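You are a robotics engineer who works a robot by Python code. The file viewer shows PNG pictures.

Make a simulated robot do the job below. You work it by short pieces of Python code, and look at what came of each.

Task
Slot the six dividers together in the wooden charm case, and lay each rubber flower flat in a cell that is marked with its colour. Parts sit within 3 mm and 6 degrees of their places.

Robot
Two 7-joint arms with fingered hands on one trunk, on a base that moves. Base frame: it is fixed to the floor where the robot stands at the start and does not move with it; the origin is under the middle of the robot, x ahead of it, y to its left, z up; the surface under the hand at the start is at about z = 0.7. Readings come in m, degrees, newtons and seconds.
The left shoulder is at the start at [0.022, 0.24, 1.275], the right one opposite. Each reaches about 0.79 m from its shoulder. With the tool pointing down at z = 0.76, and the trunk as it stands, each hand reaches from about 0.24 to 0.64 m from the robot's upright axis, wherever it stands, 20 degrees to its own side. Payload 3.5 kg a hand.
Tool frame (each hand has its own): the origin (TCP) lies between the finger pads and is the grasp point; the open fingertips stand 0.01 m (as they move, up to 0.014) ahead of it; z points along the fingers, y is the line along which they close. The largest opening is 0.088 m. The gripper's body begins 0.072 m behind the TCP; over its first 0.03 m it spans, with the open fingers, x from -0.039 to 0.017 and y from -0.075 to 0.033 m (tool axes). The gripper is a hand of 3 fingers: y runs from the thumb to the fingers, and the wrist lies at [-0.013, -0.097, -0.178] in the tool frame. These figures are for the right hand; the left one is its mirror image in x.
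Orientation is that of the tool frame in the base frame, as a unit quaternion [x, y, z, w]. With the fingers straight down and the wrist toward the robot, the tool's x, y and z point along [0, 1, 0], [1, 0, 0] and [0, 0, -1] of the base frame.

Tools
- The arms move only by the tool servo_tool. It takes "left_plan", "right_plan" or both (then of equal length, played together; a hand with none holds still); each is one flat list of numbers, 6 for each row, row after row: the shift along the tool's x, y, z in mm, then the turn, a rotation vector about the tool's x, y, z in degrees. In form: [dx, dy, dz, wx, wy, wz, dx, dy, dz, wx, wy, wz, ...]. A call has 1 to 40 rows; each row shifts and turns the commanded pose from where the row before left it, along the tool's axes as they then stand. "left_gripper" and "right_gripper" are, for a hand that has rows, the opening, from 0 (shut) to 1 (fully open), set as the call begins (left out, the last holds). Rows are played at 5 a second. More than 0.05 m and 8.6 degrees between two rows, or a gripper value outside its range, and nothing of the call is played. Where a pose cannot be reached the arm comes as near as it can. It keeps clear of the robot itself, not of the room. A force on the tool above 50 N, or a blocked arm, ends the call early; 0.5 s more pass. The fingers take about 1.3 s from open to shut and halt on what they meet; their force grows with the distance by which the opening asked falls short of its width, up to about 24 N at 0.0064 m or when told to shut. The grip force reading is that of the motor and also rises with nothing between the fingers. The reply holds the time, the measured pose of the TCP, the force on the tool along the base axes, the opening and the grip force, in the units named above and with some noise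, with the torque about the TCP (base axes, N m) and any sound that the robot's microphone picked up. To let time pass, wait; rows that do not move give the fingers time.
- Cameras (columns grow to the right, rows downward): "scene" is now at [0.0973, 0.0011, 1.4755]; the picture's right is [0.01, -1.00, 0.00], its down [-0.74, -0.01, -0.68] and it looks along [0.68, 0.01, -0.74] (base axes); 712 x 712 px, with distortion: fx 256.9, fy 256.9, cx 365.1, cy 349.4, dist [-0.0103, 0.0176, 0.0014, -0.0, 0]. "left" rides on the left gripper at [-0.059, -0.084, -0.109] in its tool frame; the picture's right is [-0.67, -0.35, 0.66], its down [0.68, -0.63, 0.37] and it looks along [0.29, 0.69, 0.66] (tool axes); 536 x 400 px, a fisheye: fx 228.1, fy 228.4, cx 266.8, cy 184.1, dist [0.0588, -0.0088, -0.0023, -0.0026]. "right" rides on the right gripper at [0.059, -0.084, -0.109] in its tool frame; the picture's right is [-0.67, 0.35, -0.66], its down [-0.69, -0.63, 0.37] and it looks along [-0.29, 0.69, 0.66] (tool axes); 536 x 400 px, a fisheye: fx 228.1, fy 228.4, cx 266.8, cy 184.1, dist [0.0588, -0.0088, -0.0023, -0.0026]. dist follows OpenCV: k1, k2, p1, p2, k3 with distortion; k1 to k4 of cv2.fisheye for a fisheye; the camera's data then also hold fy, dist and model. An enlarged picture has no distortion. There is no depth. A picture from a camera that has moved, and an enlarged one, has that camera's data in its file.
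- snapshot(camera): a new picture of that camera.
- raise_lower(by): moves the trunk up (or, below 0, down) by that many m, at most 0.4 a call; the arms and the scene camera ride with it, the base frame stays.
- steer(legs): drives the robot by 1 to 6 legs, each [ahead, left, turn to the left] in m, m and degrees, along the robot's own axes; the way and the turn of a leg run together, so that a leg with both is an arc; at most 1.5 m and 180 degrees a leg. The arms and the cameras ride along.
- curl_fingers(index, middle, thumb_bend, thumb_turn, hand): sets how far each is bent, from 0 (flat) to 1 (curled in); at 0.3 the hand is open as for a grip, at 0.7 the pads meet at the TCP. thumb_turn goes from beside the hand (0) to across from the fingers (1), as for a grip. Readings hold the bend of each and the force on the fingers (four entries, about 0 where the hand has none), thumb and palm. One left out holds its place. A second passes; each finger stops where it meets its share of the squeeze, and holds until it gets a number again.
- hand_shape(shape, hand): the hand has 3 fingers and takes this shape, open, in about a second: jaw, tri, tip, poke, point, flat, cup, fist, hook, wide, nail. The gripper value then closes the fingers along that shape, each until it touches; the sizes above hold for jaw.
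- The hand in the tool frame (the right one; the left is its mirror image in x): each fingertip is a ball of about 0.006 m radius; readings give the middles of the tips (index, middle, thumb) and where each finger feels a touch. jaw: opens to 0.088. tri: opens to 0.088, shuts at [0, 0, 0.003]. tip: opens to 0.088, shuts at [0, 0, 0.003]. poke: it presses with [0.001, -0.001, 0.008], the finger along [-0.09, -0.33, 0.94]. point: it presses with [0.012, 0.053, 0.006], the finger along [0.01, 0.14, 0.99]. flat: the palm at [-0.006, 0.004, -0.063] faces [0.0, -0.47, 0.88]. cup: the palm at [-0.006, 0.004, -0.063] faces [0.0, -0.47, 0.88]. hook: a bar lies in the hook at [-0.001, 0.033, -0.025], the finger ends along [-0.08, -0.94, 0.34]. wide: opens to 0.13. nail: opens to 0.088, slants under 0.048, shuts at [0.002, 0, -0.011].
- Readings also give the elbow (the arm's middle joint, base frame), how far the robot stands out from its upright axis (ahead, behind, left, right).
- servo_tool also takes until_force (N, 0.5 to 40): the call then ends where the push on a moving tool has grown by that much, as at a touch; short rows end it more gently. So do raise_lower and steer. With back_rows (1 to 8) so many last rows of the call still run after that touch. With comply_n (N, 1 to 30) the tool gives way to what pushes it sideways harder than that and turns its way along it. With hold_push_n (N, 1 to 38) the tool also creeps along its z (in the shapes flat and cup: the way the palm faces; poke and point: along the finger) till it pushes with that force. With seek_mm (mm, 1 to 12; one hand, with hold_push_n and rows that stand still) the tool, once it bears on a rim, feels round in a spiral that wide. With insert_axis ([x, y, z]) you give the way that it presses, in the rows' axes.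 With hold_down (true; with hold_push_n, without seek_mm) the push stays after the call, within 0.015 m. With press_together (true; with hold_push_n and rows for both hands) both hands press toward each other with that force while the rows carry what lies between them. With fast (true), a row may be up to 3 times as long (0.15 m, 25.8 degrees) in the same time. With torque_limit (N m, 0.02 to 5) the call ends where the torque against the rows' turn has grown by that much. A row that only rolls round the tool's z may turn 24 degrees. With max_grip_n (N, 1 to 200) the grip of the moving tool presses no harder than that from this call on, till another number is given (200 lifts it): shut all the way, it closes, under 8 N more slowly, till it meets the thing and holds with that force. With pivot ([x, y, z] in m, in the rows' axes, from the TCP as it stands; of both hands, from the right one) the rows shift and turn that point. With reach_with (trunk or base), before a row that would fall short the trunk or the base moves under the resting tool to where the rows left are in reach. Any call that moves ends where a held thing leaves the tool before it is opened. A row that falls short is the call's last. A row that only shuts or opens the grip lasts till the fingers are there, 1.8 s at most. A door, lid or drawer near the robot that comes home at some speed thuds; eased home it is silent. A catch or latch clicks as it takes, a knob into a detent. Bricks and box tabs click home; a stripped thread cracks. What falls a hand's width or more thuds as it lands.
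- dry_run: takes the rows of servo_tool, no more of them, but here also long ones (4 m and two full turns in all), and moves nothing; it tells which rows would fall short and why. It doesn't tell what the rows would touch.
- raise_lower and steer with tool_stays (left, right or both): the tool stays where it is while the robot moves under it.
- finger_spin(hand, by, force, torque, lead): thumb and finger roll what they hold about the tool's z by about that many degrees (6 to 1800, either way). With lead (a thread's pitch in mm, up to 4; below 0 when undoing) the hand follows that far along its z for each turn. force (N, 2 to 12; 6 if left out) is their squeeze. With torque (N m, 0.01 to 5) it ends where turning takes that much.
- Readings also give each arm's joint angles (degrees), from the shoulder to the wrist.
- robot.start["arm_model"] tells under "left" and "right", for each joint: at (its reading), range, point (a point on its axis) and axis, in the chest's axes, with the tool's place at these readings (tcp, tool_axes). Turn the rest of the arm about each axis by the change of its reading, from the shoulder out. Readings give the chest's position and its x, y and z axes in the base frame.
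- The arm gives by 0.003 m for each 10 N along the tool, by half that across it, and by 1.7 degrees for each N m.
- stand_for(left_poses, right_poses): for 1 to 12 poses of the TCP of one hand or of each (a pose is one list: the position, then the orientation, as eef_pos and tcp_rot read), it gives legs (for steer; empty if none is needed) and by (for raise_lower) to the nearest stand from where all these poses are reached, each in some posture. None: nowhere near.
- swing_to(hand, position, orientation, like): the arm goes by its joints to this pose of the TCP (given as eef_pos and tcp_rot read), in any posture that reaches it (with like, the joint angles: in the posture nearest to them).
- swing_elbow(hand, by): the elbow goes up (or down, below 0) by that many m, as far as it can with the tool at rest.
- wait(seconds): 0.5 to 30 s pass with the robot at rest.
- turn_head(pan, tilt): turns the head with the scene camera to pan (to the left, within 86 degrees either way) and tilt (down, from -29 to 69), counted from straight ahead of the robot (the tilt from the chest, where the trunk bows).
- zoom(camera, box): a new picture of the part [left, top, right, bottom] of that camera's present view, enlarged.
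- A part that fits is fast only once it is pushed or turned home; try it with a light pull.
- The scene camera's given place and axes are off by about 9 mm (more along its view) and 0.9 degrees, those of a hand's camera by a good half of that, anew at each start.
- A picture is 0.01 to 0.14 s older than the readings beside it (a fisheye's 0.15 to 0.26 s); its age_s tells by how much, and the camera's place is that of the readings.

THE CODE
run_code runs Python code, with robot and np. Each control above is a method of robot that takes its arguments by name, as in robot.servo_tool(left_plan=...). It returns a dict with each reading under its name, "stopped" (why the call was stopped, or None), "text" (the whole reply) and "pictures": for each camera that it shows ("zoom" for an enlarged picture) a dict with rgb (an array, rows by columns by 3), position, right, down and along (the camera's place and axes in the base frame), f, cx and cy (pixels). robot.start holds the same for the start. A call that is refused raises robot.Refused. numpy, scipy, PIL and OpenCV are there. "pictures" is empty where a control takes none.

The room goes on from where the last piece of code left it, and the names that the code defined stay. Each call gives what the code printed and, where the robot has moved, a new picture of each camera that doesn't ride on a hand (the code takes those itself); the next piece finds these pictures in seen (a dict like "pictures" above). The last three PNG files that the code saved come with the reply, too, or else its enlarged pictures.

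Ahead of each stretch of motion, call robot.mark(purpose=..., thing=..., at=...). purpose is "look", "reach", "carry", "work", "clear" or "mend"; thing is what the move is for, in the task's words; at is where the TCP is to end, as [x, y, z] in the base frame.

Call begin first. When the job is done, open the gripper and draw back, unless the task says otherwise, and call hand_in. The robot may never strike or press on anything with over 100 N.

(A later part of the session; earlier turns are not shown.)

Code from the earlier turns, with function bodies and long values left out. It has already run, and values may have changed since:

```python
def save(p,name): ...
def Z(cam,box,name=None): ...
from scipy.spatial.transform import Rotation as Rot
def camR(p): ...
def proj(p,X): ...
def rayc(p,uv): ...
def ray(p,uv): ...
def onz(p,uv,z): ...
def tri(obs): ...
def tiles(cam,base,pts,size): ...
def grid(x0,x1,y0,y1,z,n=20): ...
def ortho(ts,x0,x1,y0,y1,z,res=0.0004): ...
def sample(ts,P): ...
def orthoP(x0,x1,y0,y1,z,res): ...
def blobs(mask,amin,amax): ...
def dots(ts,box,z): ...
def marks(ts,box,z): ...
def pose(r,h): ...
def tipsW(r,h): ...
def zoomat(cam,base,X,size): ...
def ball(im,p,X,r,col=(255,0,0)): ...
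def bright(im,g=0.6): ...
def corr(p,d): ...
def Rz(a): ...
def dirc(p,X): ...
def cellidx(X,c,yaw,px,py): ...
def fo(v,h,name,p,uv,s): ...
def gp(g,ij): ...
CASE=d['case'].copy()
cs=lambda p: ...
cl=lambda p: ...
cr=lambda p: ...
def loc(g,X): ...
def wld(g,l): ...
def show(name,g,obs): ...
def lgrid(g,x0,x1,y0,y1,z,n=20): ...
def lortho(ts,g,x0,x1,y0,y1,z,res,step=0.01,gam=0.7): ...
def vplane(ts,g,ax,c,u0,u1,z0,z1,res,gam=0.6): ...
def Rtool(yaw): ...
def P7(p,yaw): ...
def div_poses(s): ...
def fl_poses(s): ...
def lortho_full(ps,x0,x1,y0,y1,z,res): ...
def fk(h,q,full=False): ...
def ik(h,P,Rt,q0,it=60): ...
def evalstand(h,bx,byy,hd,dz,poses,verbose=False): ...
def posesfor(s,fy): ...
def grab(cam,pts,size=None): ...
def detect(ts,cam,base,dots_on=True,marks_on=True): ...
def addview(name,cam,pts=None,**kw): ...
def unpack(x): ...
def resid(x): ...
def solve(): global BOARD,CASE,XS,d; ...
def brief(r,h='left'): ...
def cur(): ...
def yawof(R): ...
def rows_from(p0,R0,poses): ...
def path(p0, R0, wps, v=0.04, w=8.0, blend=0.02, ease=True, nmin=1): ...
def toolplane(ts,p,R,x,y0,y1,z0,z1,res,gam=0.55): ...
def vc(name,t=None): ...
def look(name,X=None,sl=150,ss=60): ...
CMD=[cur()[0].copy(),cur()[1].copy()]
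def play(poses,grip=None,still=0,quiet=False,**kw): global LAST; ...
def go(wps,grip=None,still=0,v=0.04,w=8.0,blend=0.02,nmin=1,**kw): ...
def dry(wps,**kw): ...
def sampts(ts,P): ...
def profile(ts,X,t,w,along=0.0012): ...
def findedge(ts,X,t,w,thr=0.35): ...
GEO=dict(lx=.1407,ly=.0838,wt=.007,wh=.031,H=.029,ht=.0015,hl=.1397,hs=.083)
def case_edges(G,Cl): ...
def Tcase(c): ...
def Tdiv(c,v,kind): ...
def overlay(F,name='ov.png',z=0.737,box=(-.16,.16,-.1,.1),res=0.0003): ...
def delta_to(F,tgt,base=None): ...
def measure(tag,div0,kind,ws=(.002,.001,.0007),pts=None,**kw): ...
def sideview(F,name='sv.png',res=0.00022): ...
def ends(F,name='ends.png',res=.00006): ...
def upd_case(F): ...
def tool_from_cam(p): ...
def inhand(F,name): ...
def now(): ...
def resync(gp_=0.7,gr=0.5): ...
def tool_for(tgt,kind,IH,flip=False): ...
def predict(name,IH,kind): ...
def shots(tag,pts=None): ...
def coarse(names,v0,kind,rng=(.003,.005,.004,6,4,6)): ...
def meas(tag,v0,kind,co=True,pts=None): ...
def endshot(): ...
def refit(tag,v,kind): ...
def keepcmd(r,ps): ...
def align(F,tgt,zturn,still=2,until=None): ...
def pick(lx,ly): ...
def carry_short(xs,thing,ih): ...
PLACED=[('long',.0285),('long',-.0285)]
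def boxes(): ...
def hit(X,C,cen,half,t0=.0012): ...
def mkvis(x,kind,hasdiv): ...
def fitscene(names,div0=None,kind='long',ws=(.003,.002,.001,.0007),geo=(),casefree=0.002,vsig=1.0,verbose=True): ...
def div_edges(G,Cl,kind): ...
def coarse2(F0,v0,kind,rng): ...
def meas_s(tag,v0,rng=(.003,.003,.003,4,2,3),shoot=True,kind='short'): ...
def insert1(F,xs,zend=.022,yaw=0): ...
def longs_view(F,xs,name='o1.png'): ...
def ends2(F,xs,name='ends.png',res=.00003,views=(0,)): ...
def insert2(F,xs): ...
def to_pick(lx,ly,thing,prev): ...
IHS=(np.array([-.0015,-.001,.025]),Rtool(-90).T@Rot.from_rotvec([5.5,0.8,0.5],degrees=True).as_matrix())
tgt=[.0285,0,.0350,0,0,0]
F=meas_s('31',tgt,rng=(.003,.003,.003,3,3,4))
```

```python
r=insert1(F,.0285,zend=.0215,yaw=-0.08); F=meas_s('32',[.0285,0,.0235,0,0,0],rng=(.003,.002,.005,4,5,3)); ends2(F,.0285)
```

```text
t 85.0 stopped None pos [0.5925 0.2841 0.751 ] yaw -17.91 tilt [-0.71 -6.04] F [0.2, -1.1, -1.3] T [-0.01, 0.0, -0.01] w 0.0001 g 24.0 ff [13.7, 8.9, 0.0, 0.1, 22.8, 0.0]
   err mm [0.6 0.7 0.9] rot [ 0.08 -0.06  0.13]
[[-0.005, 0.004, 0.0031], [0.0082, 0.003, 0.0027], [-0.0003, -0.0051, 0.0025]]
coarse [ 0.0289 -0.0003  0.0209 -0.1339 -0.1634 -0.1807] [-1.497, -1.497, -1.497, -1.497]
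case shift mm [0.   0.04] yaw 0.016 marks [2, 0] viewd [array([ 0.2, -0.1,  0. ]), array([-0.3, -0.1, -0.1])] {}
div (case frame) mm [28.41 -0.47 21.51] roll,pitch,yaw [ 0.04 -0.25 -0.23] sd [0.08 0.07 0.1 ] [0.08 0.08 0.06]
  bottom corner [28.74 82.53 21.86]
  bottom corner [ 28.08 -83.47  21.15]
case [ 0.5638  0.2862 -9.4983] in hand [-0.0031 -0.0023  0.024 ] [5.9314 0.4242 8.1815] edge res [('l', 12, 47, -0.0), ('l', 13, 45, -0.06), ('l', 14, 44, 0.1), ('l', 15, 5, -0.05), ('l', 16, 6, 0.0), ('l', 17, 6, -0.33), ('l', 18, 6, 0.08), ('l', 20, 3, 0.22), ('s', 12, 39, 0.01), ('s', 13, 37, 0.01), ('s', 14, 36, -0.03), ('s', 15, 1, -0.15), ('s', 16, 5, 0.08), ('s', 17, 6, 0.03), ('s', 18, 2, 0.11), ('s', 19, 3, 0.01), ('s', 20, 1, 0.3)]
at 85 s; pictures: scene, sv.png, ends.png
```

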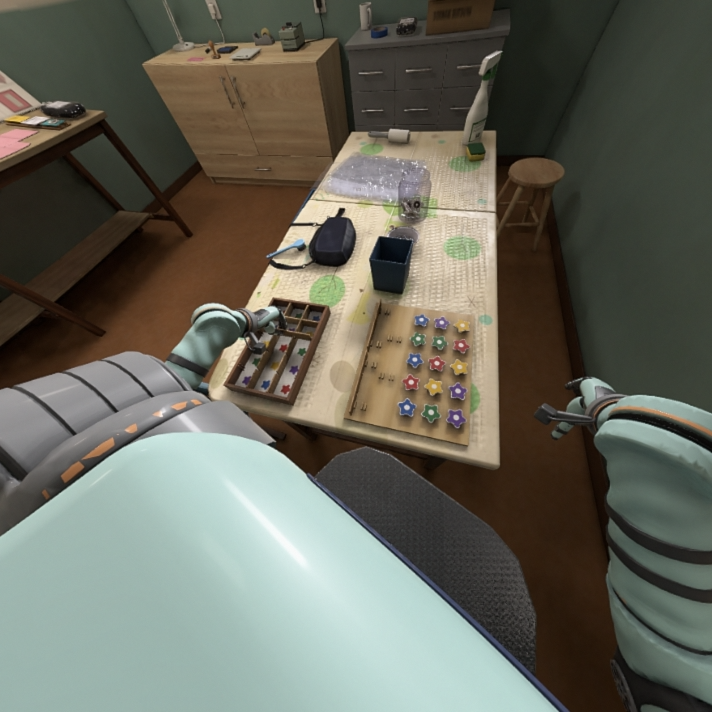

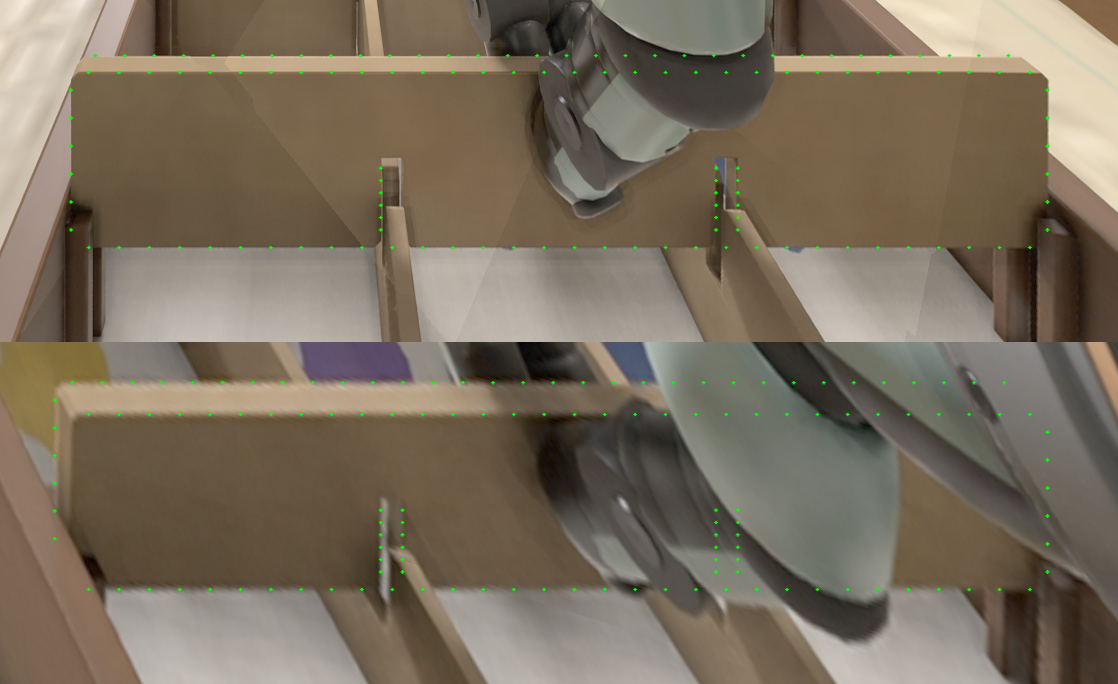

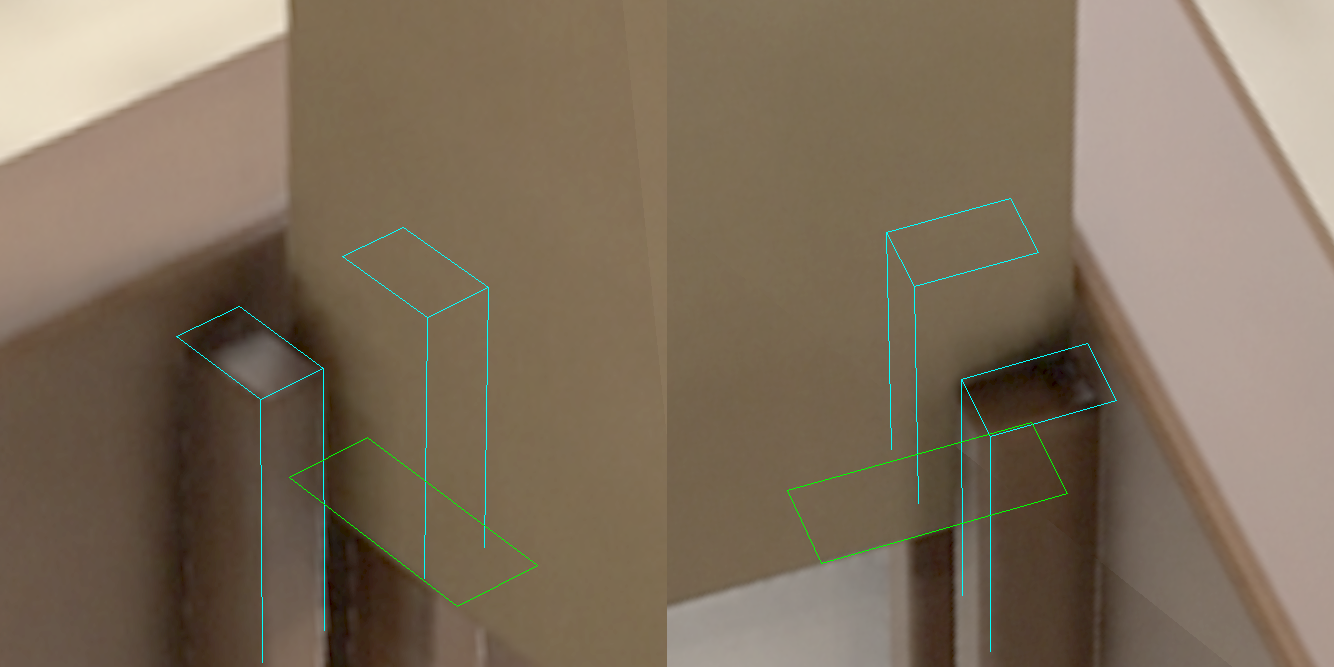

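```python
z=insert2(F,.0285); print(z)
F=meas_s('33',[.0285,0,z,0,0,0],rng=(.001,.001,.003,2,3,1))
if abs(F['div'][2])<.0012 and z<.0015:
    upd_case(F); PLACED.append(('short',.0285))
    r=to_pick(.088,.1795,'third short divider','second short divider')
    ok=pick(.088,.1795); look('g')
```

```text
t 87.0 stopped None pos [0.5928 0.2859 0.7281] yaw -17.90 tilt [-0.8  -6.11] F [0.0, -0.2, 3.5] T [-0.02, -0.01, -0.01] w 0.0001 g 24.2 ff [14.4, 9.2, 0.0, 0.0, 23.3, 0.1]
   err mm [0.7 1.9 1. ] rot [ 0.24 -0.12  0.01]
[[-0.005, 0.004, 0.0031], [0.0082, 0.003, 0.0027], [-0.0003, -0.0051, 0.0025]]
-0.0013940308982168803
coarse [ 0.0295 -0.0006 -0.0005 -0.3479  0.8287 -0.9984] [-1.4, -1.4, -1.4, -1.4]
case shift mm [-0.01  0.04] yaw 0.027 marks [4, 0] viewd [array([ 0.1, -0.1,  0. ]), array([-0.2,  0. , -0. ])] {}
div (case frame) mm [29.02 -0.65 -0.27] roll,pitch,yaw [-0.09  0.06 -0.22] sd [0.1  0.09 0.15] [0.1  0.14 0.1 ]
  bottom corner [29.34 82.35 -0.36]
  bottom corner [ 28.7  -83.65  -0.19]
case [ 0.5646  0.2867 -9.4886] in hand [-0.0042 -0.0017  0.0241] [5.9281 0.9163 8.186 ] edge res [('l', 12, 38, -0.02), ('l', 13, 46, -0.05), ('l', 14, 41, 0.07), ('l', 17, 6, -0.03), ('l', 18, 6, 0.01), ('s', 12, 25, 0.03), ('s', 13, 37, -0.0), ('s', 14, 36, -0.02), ('s', 17, 3, 0.07), ('s', 18, 1, 0.03)]
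t 91.3 stopped None pos [0.6417 0.034  0.7506] yaw -98.15 tilt [0.01 0.11] F [0.5, 0.1, 0.0] T [0.02, -0.01, -0.01] w 0.0118 g 0.1 ff [0.0, 0.1, 0.0, 0.0, 0.1, 0.0]
   err mm [ 1.5  1.  -0.4] rot [0.01 0.11 0.34]
[0.0893 0.1807 0.7506] [[-0.0051, 0.0109, 0.0027], [0.0092, 0.0108, 0.003], [-0.0002, -0.0113, 0.002]]
t 92.7 stopped None pos [0.6399 0.0341 0.7322] yaw -98.02 tilt [0.02 0.23] F [0.4, -0.2, 0.2] T [0.06, 0.04, -0.02] w 0.0118 g 0.0 ff [0.1, 0.0, 0.0, 0.1, 0.1, 0.0]
   err mm [-0.3  1.1 -0.3] rot [0.02 0.23 0.46]
[0.0889 0.18   0.7324]
t 94.0 stopped None pos [0.64   0.0339 0.7322] yaw -98.15 tilt [0.01 0.11] F [-0.1, -2.1, 0.3] T [0.0, -0.02, -0.02] w 0.0016 g 24.0 ff [14.2, 6.7, 0.0, 0.0, 20.2, 0.0]
   err mm [-0.2  0.9 -0.3] rot [0.01 0.11 0.34]
[[-0.0044, 0.0044, 0.0027], [0.0079, 0.004, 0.003], [0.0002, -0.0048, 0.0016]] [[-0.004, 0.002, 0.0014], [0.0083, 0.0029, 0.0028], [0.0005, -0.0016, 0.0011]]
at 94 s; pictures: scene, sv.png, g.png
```

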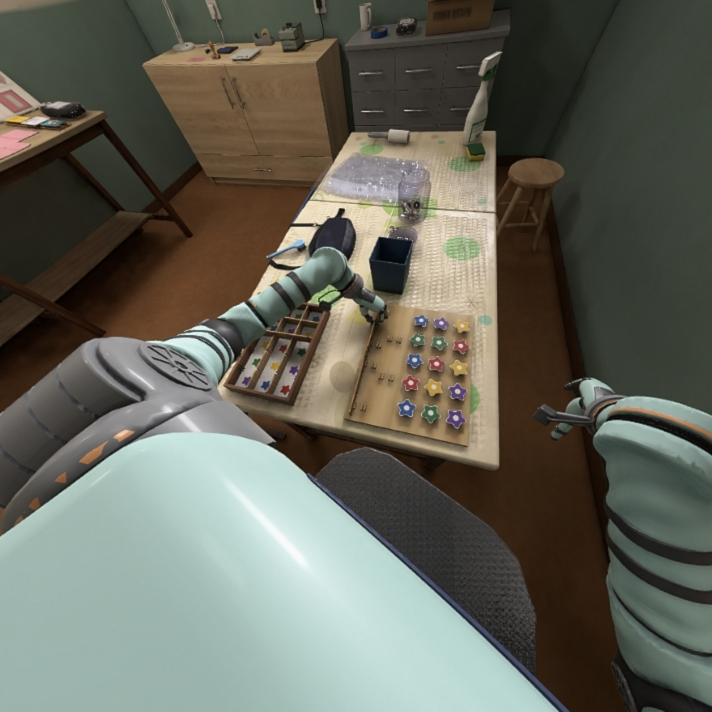

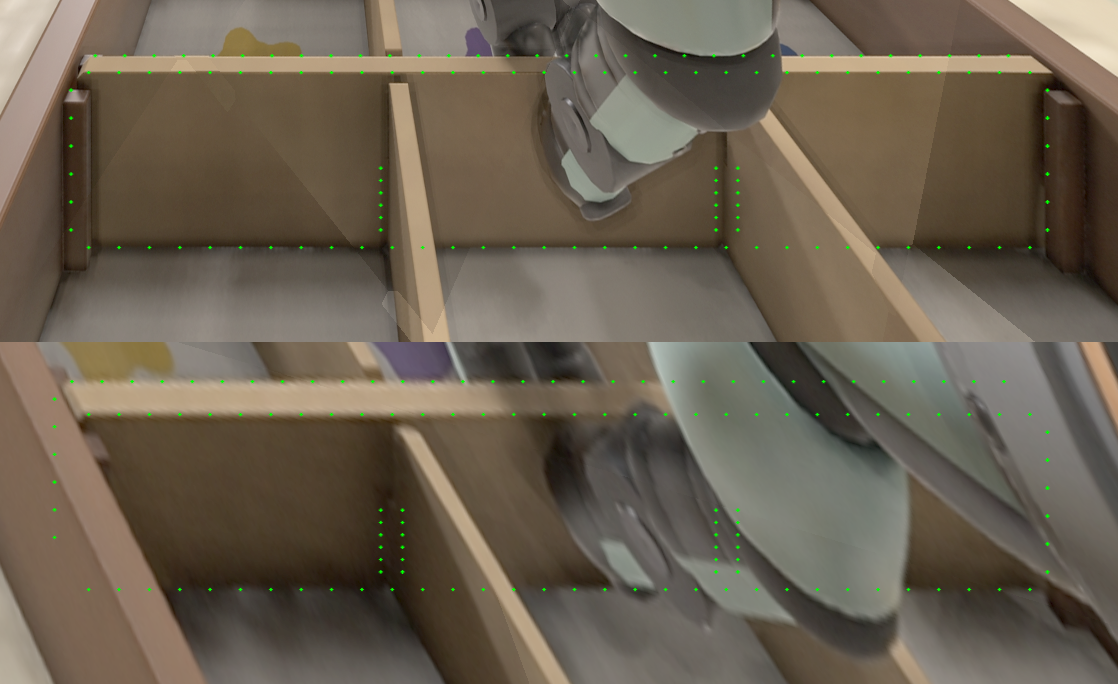

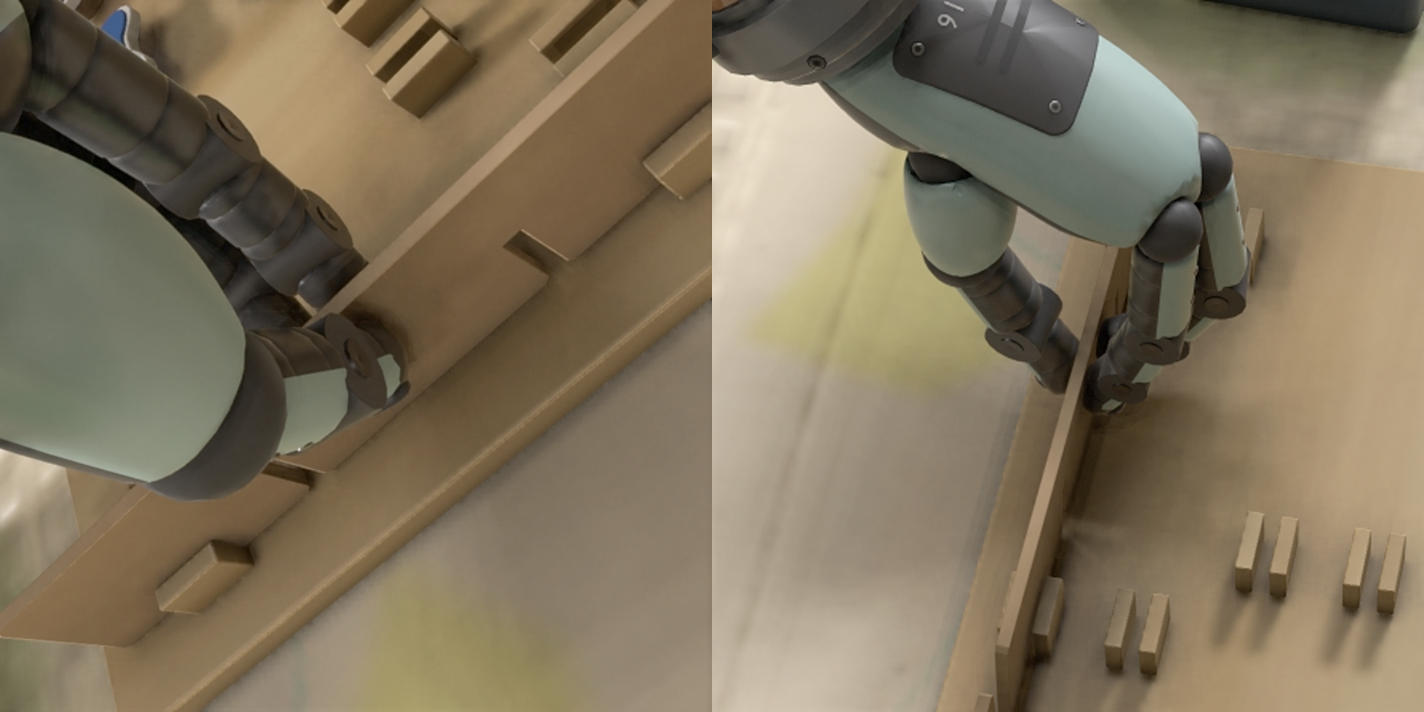

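```python
def carry_short(xs,thing,ih,dy=0):
    tgt=[xs,0,.042,0,0,0]; wp=tool_for(tgt,'short',ih)
    p=CMD[0]+[0,dy,0]
    ps=path(p,CMD[1],[(p+[0,0,.014],CMD[1])],v=0.008,ease=False)
    ps+=path(*ps[-1],[(p+[0,0,.052],CMD[1]),(wp[0]+[0,0,.012],wp[1]),(wp[0]+[0,0,.005],wp[1])],v=0.035,blend=0.012)
    ps+=[(wp[0]+[0,0,.002],wp[1]),wp]
    t=robot.dry_run(left_plan=rows_from(*CMD,ps+[(wp[0]-[0,0,.042],wp[1])]))['text']; print(t.split('\n')[0])
    if not t.startswith('every row'): print(t); return None
    robot.mark(purpose='carry',thing=thing,at=list(map(float,wp[0]-[0,0,.042])))
    r=play(ps,still=2); print(r['left_fingertips'],r.get('left_touch'),r['left_joint angles'],r['left_elbow']); return tgt
IHS=(np.array([-.0015,-.001,.024]),Rtool(-90).T@Rot.from_rotvec([6,0.8,2],degrees=True).as_matrix())
tgt=carry_short(-.0285,'third short divider',IHS,dy=-.001)
if tgt:
    F=meas_s('40',tgt,rng=(.005,.005,.005,6,5,9)); F=meas_s('40',F['div'],rng=(.002,.002,.002,2,2,2),shoot=False)
```

```text
every row is in reach
t 98.1 stopped None pos [0.5354 0.2943 0.7729] yaw -11.84 tilt [-0.12 -5.86] F [-0.3, -0.2, 0.1] T [0.03, -0.01, 0.01] w 0.0016 g 23.7 ff [13.6, 7.2, 0.0, 0.0, 20.7, 0.0]
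   err mm [0.2 1.5 1.2] rot [ 0.22  0.19 -0.28]
[[-0.0052, 0.0033, 0.0035], [0.008, 0.0049, 0.0023], [0.0002, -0.0048, 0.0016]] [[-0.0046, 0.0017, 0.0017], [0.008, 0.0007, 0.0016], [0.0001, -0.0009, 0.0024]] [-35.7, 26.0, 30.5, 129.6, 54.4, -62.1, 23.4] [0.1448, 0.3921, 0.9326]
coarse [-0.0276  0.0014  0.0424 -0.8823 -1.8247 -1.3567] [-1.56, -1.56, -1.56, -1.56]
case shift mm [0.1  0.04] yaw 0.008 marks [2, 0] viewd [array([ 0.4, -0. ,  0. ]), array([-0.3, -0.2, -0.1])] {}
div (case frame) mm [-27.82   1.32  42.38] roll,pitch,yaw [-0.61 -1.73 -1.41] sd [0.07 0.07 0.11] [0.08 0.08 0.05]
  bottom corner [-25.78  84.25  44.9 ]
  bottom corner [-29.85 -81.62  39.86]
case [ 0.5647  0.2866 -9.5131] in hand [-0.0012 -0.0018  0.0244] [ 5.246 -0.812  0.748] edge res [('l', 12, 51, 0.01), ('l', 13, 43, -0.07), ('l', 14, 45, 0.1), ('l', 15, 7, -0.12), ('l', 16, 7, 0.0), ('l', 17, 6, -0.16), ('l', 18, 6, 0.06), ('l', 19, 1, -0.03), ('l', 20, 6, 0.19), ('s', 12, 31, -0.01), ('s', 13, 41, -0.02), ('s', 14, 35, 0.01), ('s', 15, 1, -0.26), ('s', 16, 7, 0.02), ('s', 17, 5, -0.03), ('s', 18, 1, 0.08), ('s', 19, 6, 0.14), ('s', 20, 1, 0.16)]
coarse [-0.0276  0.0014  0.0424 -0.9753 -1.7645 -1.377 ] [-1.56, -1.56, -1.56, -1.56]
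case shift mm [0.1  0.02] yaw 0.008 marks [2, 0] viewd [array([ 0.4, -0.1,  0. ]), array([-0.3, -0.2, -0. ])] {}
div (case frame) mm [-27.83   1.33  42.4 ] roll,pitch,yaw [-0.61 -1.73 -1.41] sd [0.07 0.07 0.11] [0.08 0.08 0.05]
  bottom corner [-25.8   84.26  44.91]
  bottom corner [-29.86 -81.61  39.88]
case [ 0.5647  0.2866 -9.5123] in hand [-0.0012 -0.0018  0.0243] [ 5.2435 -0.8099  0.7506] edge res [('l', 12, 51, 0.01), ('l', 13, 43, -0.07), ('l', 14, 45, 0.1), ('l', 15, 7, -0.11), ('l', 16, 7, 0.0), ('l', 17, 6, -0.15), ('l', 18, 6, 0.07), ('l', 19, 1, -0.02), ('l', 20, 6, 0.2), ('s', 12, 32, -0.02), ('s', 13, 40, -0.02), ('s', 14, 35, 0.01), ('s', 15, 1, -0.27), ('s', 16, 7, 0.03), ('s', 17, 6, -0.02), ('s', 18, 1, 0.11), ('s', 19, 6, 0.14), ('s', 20, 1, 0.18)]
at 98 s; pictures: scene, sv.png
```

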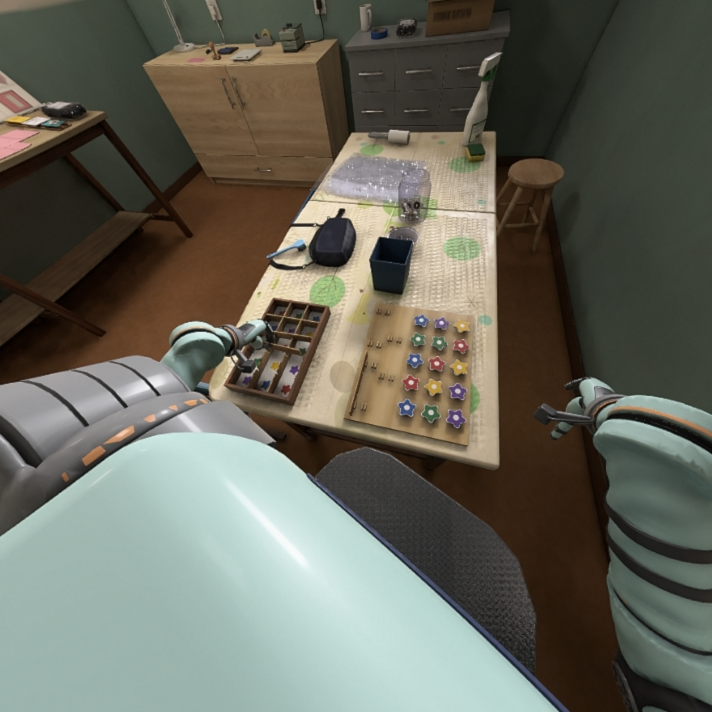

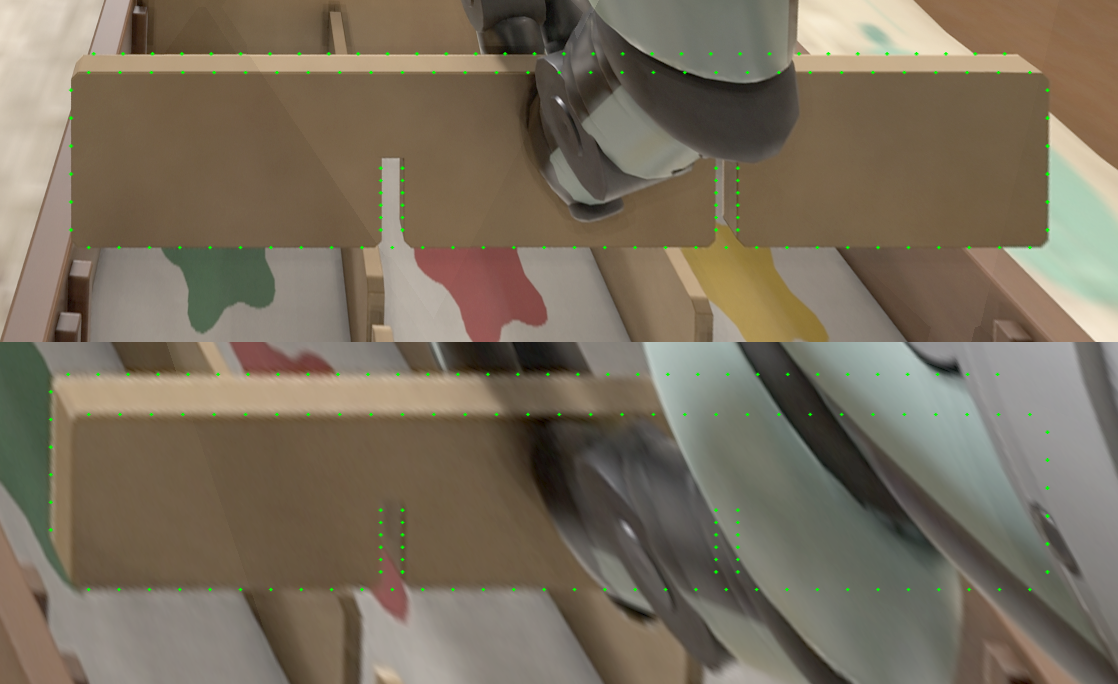

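```python
tgt=[-.0285,0,.0350,0,0,0]
r=align(F,tgt,.0415); F=meas_s('41',tgt,rng=(.003,.003,.003,3,3,4))
```

```text
t 99.6 stopped None pos [0.5357 0.2933 0.764 ] yaw -9.87 tilt [-1.58 -5.07] F [-0.1, 1.1, 1.1] T [-0.03, 0.01, -0.02] w 0.0014 g 23.9 ff [13.7, 6.8, 0.1, 0.1, 20.6, 0.1]
   err mm [ 1.   1.1 -0.3] rot [0.18 0.12 0.09]
[[-0.0052, 0.0033, 0.0035], [0.008, 0.0049, 0.0023], [-0.001, -0.005, 0.0004]]
coarse [-0.0283 -0.0014  0.0349  0.1068  0.5737  0.6902] [-1.555, -1.555, -1.555, -1.555]
case shift mm [ 0.06 -0.04] yaw 0.002 marks [2, 0] viewd [array([ 0.2, -0. , -0. ]), array([-0.2, -0.2, -0.1])] {}
div (case frame) mm [-28.48  -1.2   35.07] roll,pitch,yaw [0.06 0.29 0.87] sd [0.07 0.07 0.11] [0.08 0.07 0.05]
  bottom corner [-29.74  81.79  34.65]
  bottom corner [-27.22 -84.19  35.49]
case [ 0.5645  0.2863 -9.5067] in hand [-0.0017 -0.0019  0.0242] [ 5.3063 -0.478   1.1987] edge res [('l', 12, 53, -0.02), ('l', 13, 44, -0.07), ('l', 14, 45, 0.11), ('l', 15, 7, -0.06), ('l', 16, 7, -0.02), ('l', 17, 6, -0.08), ('l', 18, 6, 0.09), ('l', 19, 1, -0.03), ('l', 20, 6, 0.19), ('s', 12, 38, 0.02), ('s', 13, 37, -0.02), ('s', 14, 36, -0.01), ('s', 16, 6, -0.01), ('s', 17, 6, -0.02), ('s', 18, 4, -0.15), ('s', 19, 6, 0.06)]
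at 100 s; pictures: scene, sv.png
```

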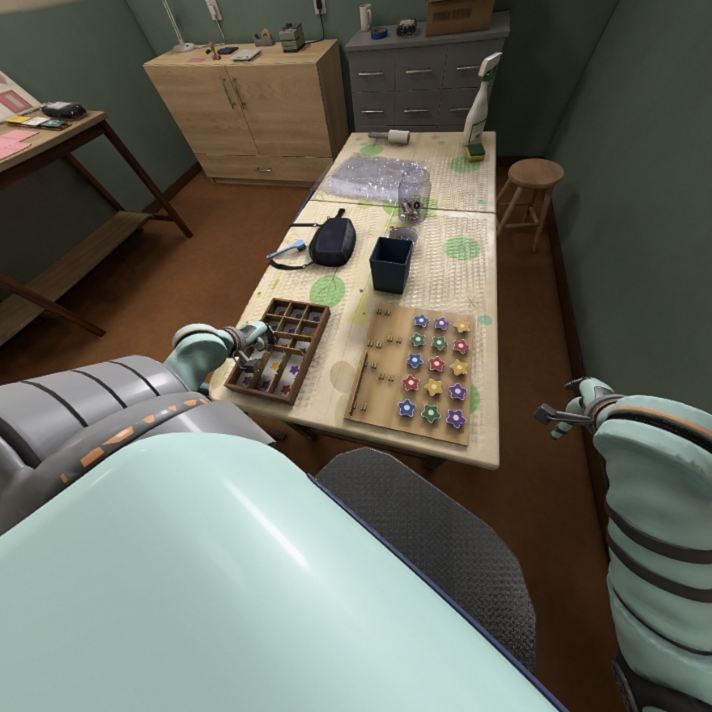

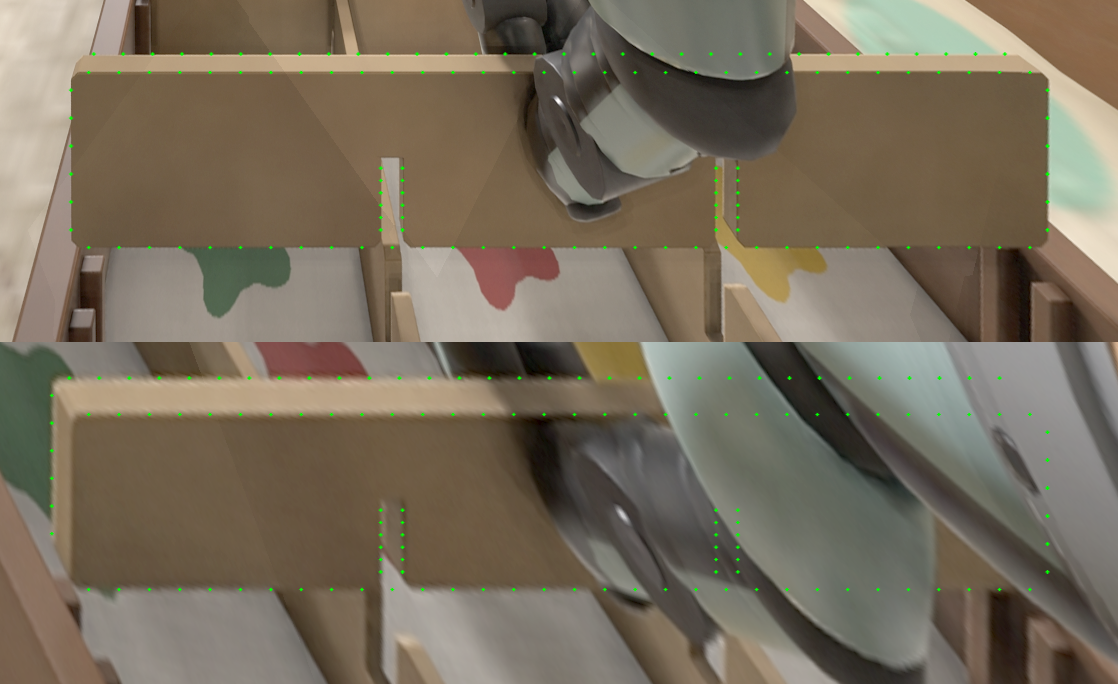

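```python
tgt=[-.0285,-.0001,.0315,0,0,0.05]
r=align(F,tgt,.035); F=meas_s('42',tgt,rng=(.002,.002,.002,2,2,2))
```

```text
t 100.7 stopped None pos [0.5355 0.2933 0.7614] yaw -10.70 tilt [-1.57 -5.47] F [-0.9, 0.7, 0.4] T [0.03, -0.01, 0.03] w 0.0014 g 23.4 ff [13.8, 6.8, 0.0, 0.0, 20.6, 0.0]
   err mm [0.7 0.1 0.7] rot [-0.01 -0.21  0.1 ]
[[-0.0052, 0.0033, 0.0035], [0.008, 0.0049, 0.0023], [-0.001, -0.005, 0.0004]]
coarse [-0.0277  0.      0.0316 -0.9109  0.1515 -0.0052] [-1.579, -1.579, -1.579, -1.579]
case shift mm [0.04 0.  ] yaw 0.004 marks [2, 0] viewd [array([ 0.3, -0.1,  0. ]), array([-0.2, -0.2, -0.1])] {}
div (case frame) mm [-27.91  -0.04  31.61] roll,pitch,yaw [-0.28  0.23 -0.04] sd [0.07 0.07 0.11] [0.08 0.07 0.05]
  bottom corner [-27.86  82.96  31.28]
  bottom corner [-27.96 -83.04  31.93]
case [ 0.5643  0.2866 -9.4754] in hand [-0.0017 -0.0019  0.0242] [ 5.3725 -0.503   1.3126] edge res [('l', 12, 52, -0.02), ('l', 13, 41, -0.07), ('l', 14, 45, 0.08), ('l', 15, 7, -0.09), ('l', 16, 7, -0.02), ('l', 17, 6, -0.09), ('l', 18, 6, 0.09), ('l', 19, 1, -0.05), ('l', 20, 6, 0.2), ('s', 12, 37, 0.02), ('s', 13, 40, -0.03), ('s', 14, 38, -0.01), ('s', 15, 3, -0.16), ('s', 16, 7, 0.0), ('s', 17, 6, -0.03), ('s', 18, 1, 0.0), ('s', 19, 6, 0.09), ('s', 20, 2, -0.26)]
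at 101 s; pictures: scene, sv.png
```

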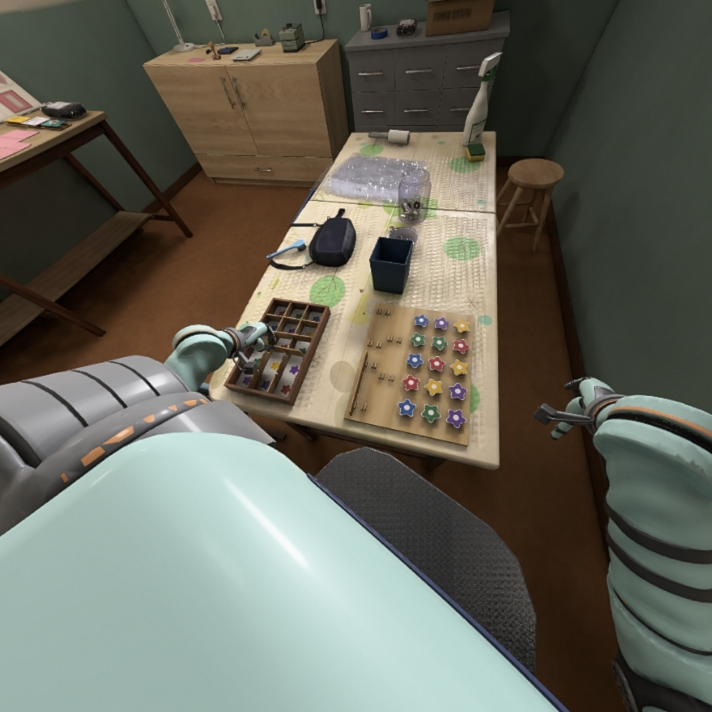

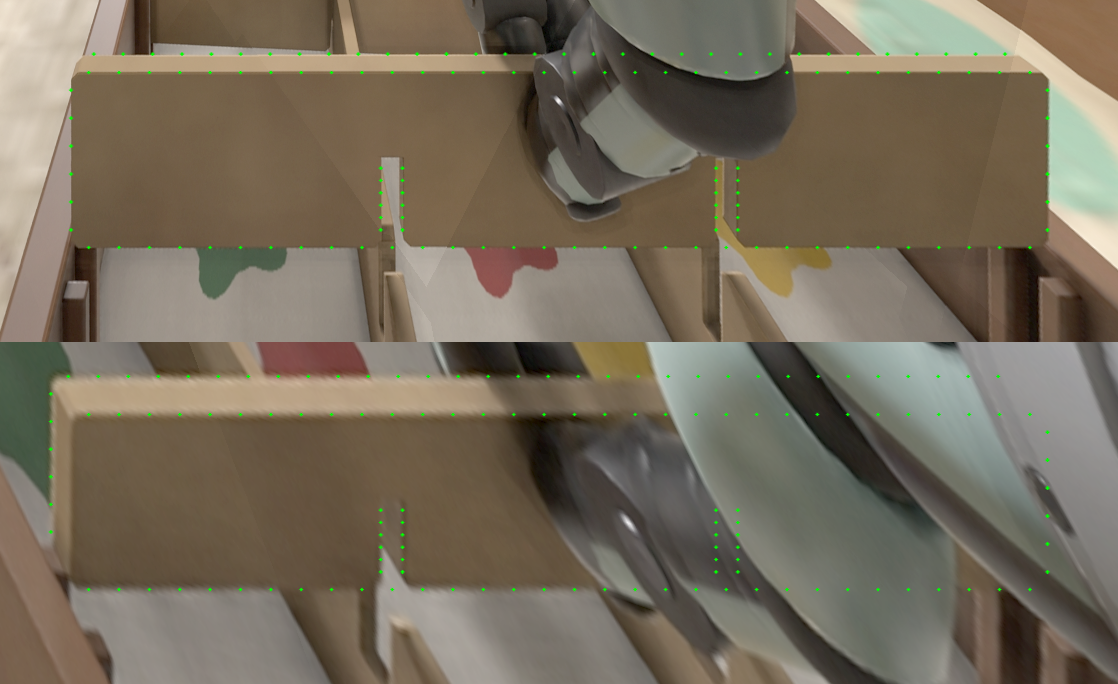

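```python
def insert_t(F,xs,zend=.022,gain=0.8):
    upd_case(F); v=F['div']; sh=Rz(CASE[3])@np.array([xs-v[0],-v[1],0])*gain
    p=CMD[0]+sh; R=Rz(-gain*v[5])@CMD[1]; dz=v[2]-zend
    ps=[(p+[0,0,-z],R) for z in [.0008]+list(np.linspace(.003,dz,max(2,int(np.ceil(dz/.0032)))))]
    r=play(ps,still=2,until_force=3); keepcmd(r,ps); print(r['left_fingertips']); return r
r=insert_t(F,-.0285); F=meas_s('43',[-.0285,0,.0245,0,0,0],rng=(.003,.002,.005,4,5,3)); ends2(F,-.0285)
```

```text
t 102.3 stopped None pos [0.5361 0.2937 0.7519] yaw -10.70 tilt [-1.57 -5.47] F [-0.4, -0.7, -0.4] T [-0.01, -0.06, 0.03] w 0.0014 g 24.1 ff [13.8, 6.7, 0.0, 0.1, 20.6, 0.1]
   err mm [1.7 0.4 0.8] rot [-0.01 -0.21  0.07]
[[-0.0052, 0.0033, 0.0035], [0.008, 0.0049, 0.0023], [-0.001, -0.005, 0.0004]]
coarse [-0.0285  0.0004  0.022  -0.2802  0.6758 -0.1708] [-1.551, -1.551, -1.551, -1.551]
case shift mm [-0.01  0.04] yaw 0.008 marks [2, 0] viewd [array([ 0.2, -0.1, -0. ]), array([-0.2, -0.2, -0.2])] {}
div (case frame) mm [-28.6    0.36  22.06] roll,pitch,yaw [-0.22  0.12  0.14] sd [0.07 0.07 0.11] [0.08 0.08 0.06]
  bottom corner [-28.8   83.36  21.89]
  bottom corner [-28.39 -82.63  22.23]
case [ 0.564   0.2863 -9.498 ] in hand [-0.0017 -0.002   0.0242] [ 5.4616 -0.614   1.4543] edge res [('l', 12, 48, -0.02), ('l', 13, 43, -0.06), ('l', 14, 46, 0.11), ('l', 15, 6, -0.07), ('l', 16, 6, -0.05), ('l', 17, 4, -0.11), ('l', 18, 4, 0.08), ('l', 20, 4, 0.18), ('s', 12, 33, 0.03), ('s', 13, 39, -0.04), ('s', 14, 37, -0.01), ('s', 15, 2, -0.06), ('s', 16, 3, -0.02), ('s', 17, 3, -0.02), ('s', 19, 4, 0.08), ('s', 20, 1, -0.12)]
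at 102 s; pictures: scene, sv.png, ends.png
```

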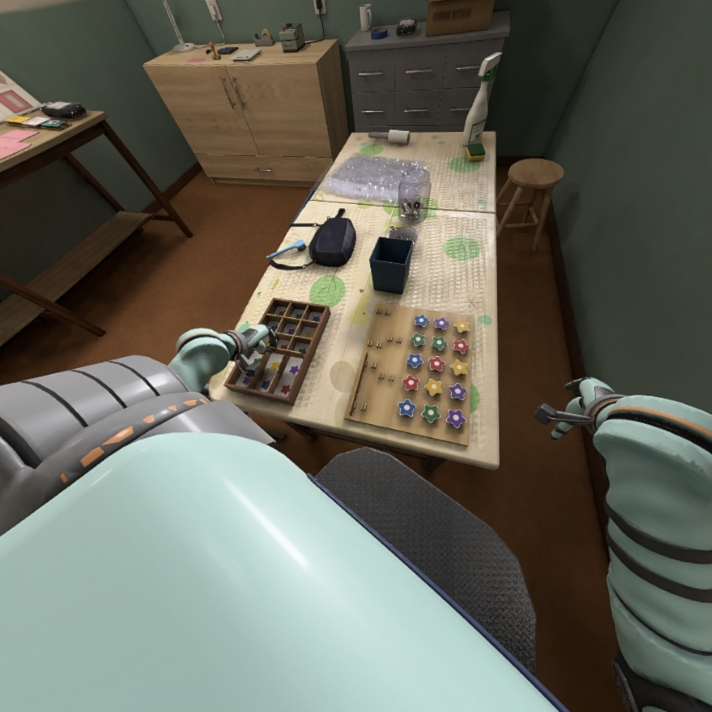

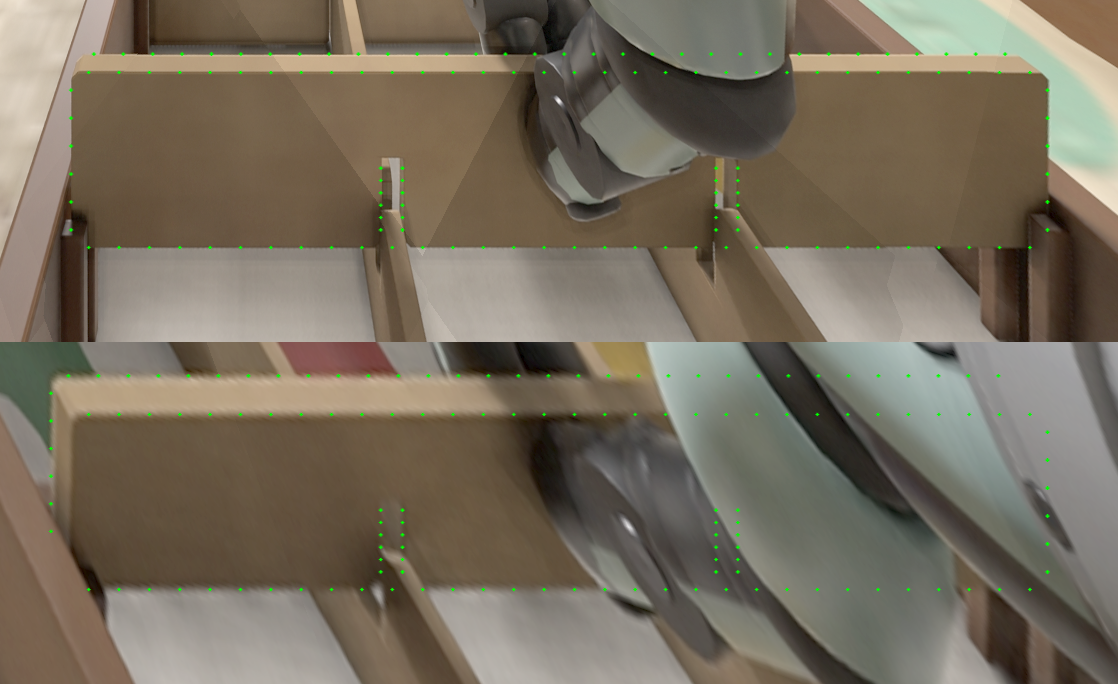

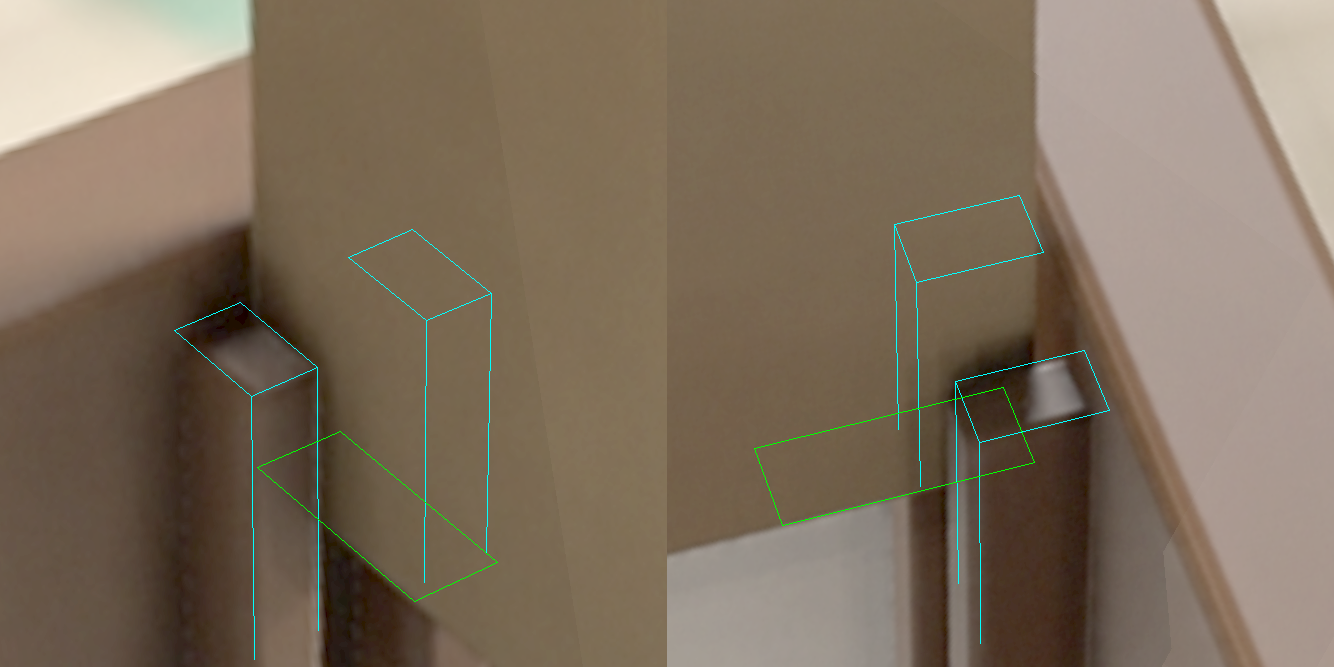

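```python
z=insert2(F,-.0285); print(z)
F=meas_s('44',[-.0285,0,z,0,0,0],rng=(.001,.001,.003,2,3,1))
if abs(F['div'][2])<.0012 and z<.0015:
    upd_case(F); PLACED.append(('short',-.0285))
    r=to_pick(-.088,.1791,'fourth short divider','third short divider')
    ok=pick(-.088,.1791); look('g')
```

```text
t 104.3 stopped None pos [0.5351 0.2944 0.7295] yaw -10.88 tilt [-1.24 -5.34] F [-0.5, -0.6, 2.5] T [0.0, 0.0, 0.01] w 0.0015 g 24.2 ff [14.2, 6.9, 0.0, 0.1, 21.1, 0.0]
   err mm [0.6 1.6 1.9] rot [ 0.18 -0.28 -0.01]
[[-0.0052, 0.0033, 0.0035], [0.008, 0.0049, 0.0023], [-0.001, -0.005, 0.0004]]
-0.0003409953286096501
coarse [-0.0287 -0.0007 -0.0002  0.1792  1.0022 -0.9939] [-1.429, -1.429, -1.429, -1.429]
case shift mm [ 0.1  -0.02] yaw 0.001 marks [2, 0] viewd [array([ 0.1, -0. , -0. ]), array([-0.1, -0. ,  0. ])] {}
div (case frame) mm [-28.86  -0.64   0.07] roll,pitch,yaw [ 0.12  0.49 -0.32] sd [0.09 0.09 0.17] [0.09 0.14 0.09]
  bottom corner [-28.39  82.36  -0.64]
  bottom corner [-29.32 -83.63   0.78]
case [ 0.5644  0.286  -9.5163] in hand [-0.0026 -0.0018  0.024 ] [5.5564 0.239  1.0262] edge res [('l', 12, 38, -0.01), ('l', 13, 44, -0.07), ('l', 14, 46, 0.07), ('l', 16, 1, -0.04), ('l', 17, 6, -0.04), ('l', 18, 6, 0.12), ('s', 12, 22, 0.04), ('s', 13, 34, -0.02), ('s', 14, 36, -0.01), ('s', 17, 2, -0.19), ('s', 18, 1, 0.13)]
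t 108.6 stopped None pos [0.4656 0.058  0.7515] yaw -98.72 tilt [0.03 0.34] F [0.1, 0.1, 0.1] T [-0.02, 0.03, 0.0] w 0.0095 g 0.0 ff [0.0, 0.1, 0.1, 0.0, 0.1, 0.1]
   err mm [-0.5 -0.6  0.5] rot [ 0.03  0.34 -0.24]
[-0.0884  0.1784  0.7515] [[-0.0048, 0.011, 0.0033], [0.0098, 0.0111, 0.0029], [-0.0001, -0.0111, 0.0037]]
t 110.0 stopped None pos [0.4659 0.0593 0.732 ] yaw -98.60 tilt [0.13 0.22] F [-0.5, -0.4, 0.5] T [0.03, -0.01, -0.01] w 0.0095 g 0.0 ff [0.1, 0.0, 0.0, 0.1, 0.1, 0.0]
   err mm [-0.2  0.7 -0.5] rot [ 0.13  0.22 -0.12]
[-0.0877  0.1793  0.7323]
t 111.1 stopped None pos [0.4661 0.0592 0.732 ] yaw -98.60 tilt [0.01 0.11] F [-0.6, -0.6, 0.5] T [-0.01, -0.01, -0.02] w 0.0003 g 24.2 ff [11.4, 7.6, 0.0, 0.0, 19.1, 0.0]
   err mm [-0.   0.6 -0.5] rot [ 0.01  0.11 -0.12]
[[-0.0051, 0.0047, 0.0031], [0.0089, 0.0046, 0.0042], [0.0001, -0.0054, 0.0032]] [[-0.0041, 0.0026, 0.003], [0.0092, 0.002, 0.0027], [0.0, -0.0011, 0.002]]
at 111 s; pictures: scene, sv.png, g.png
```

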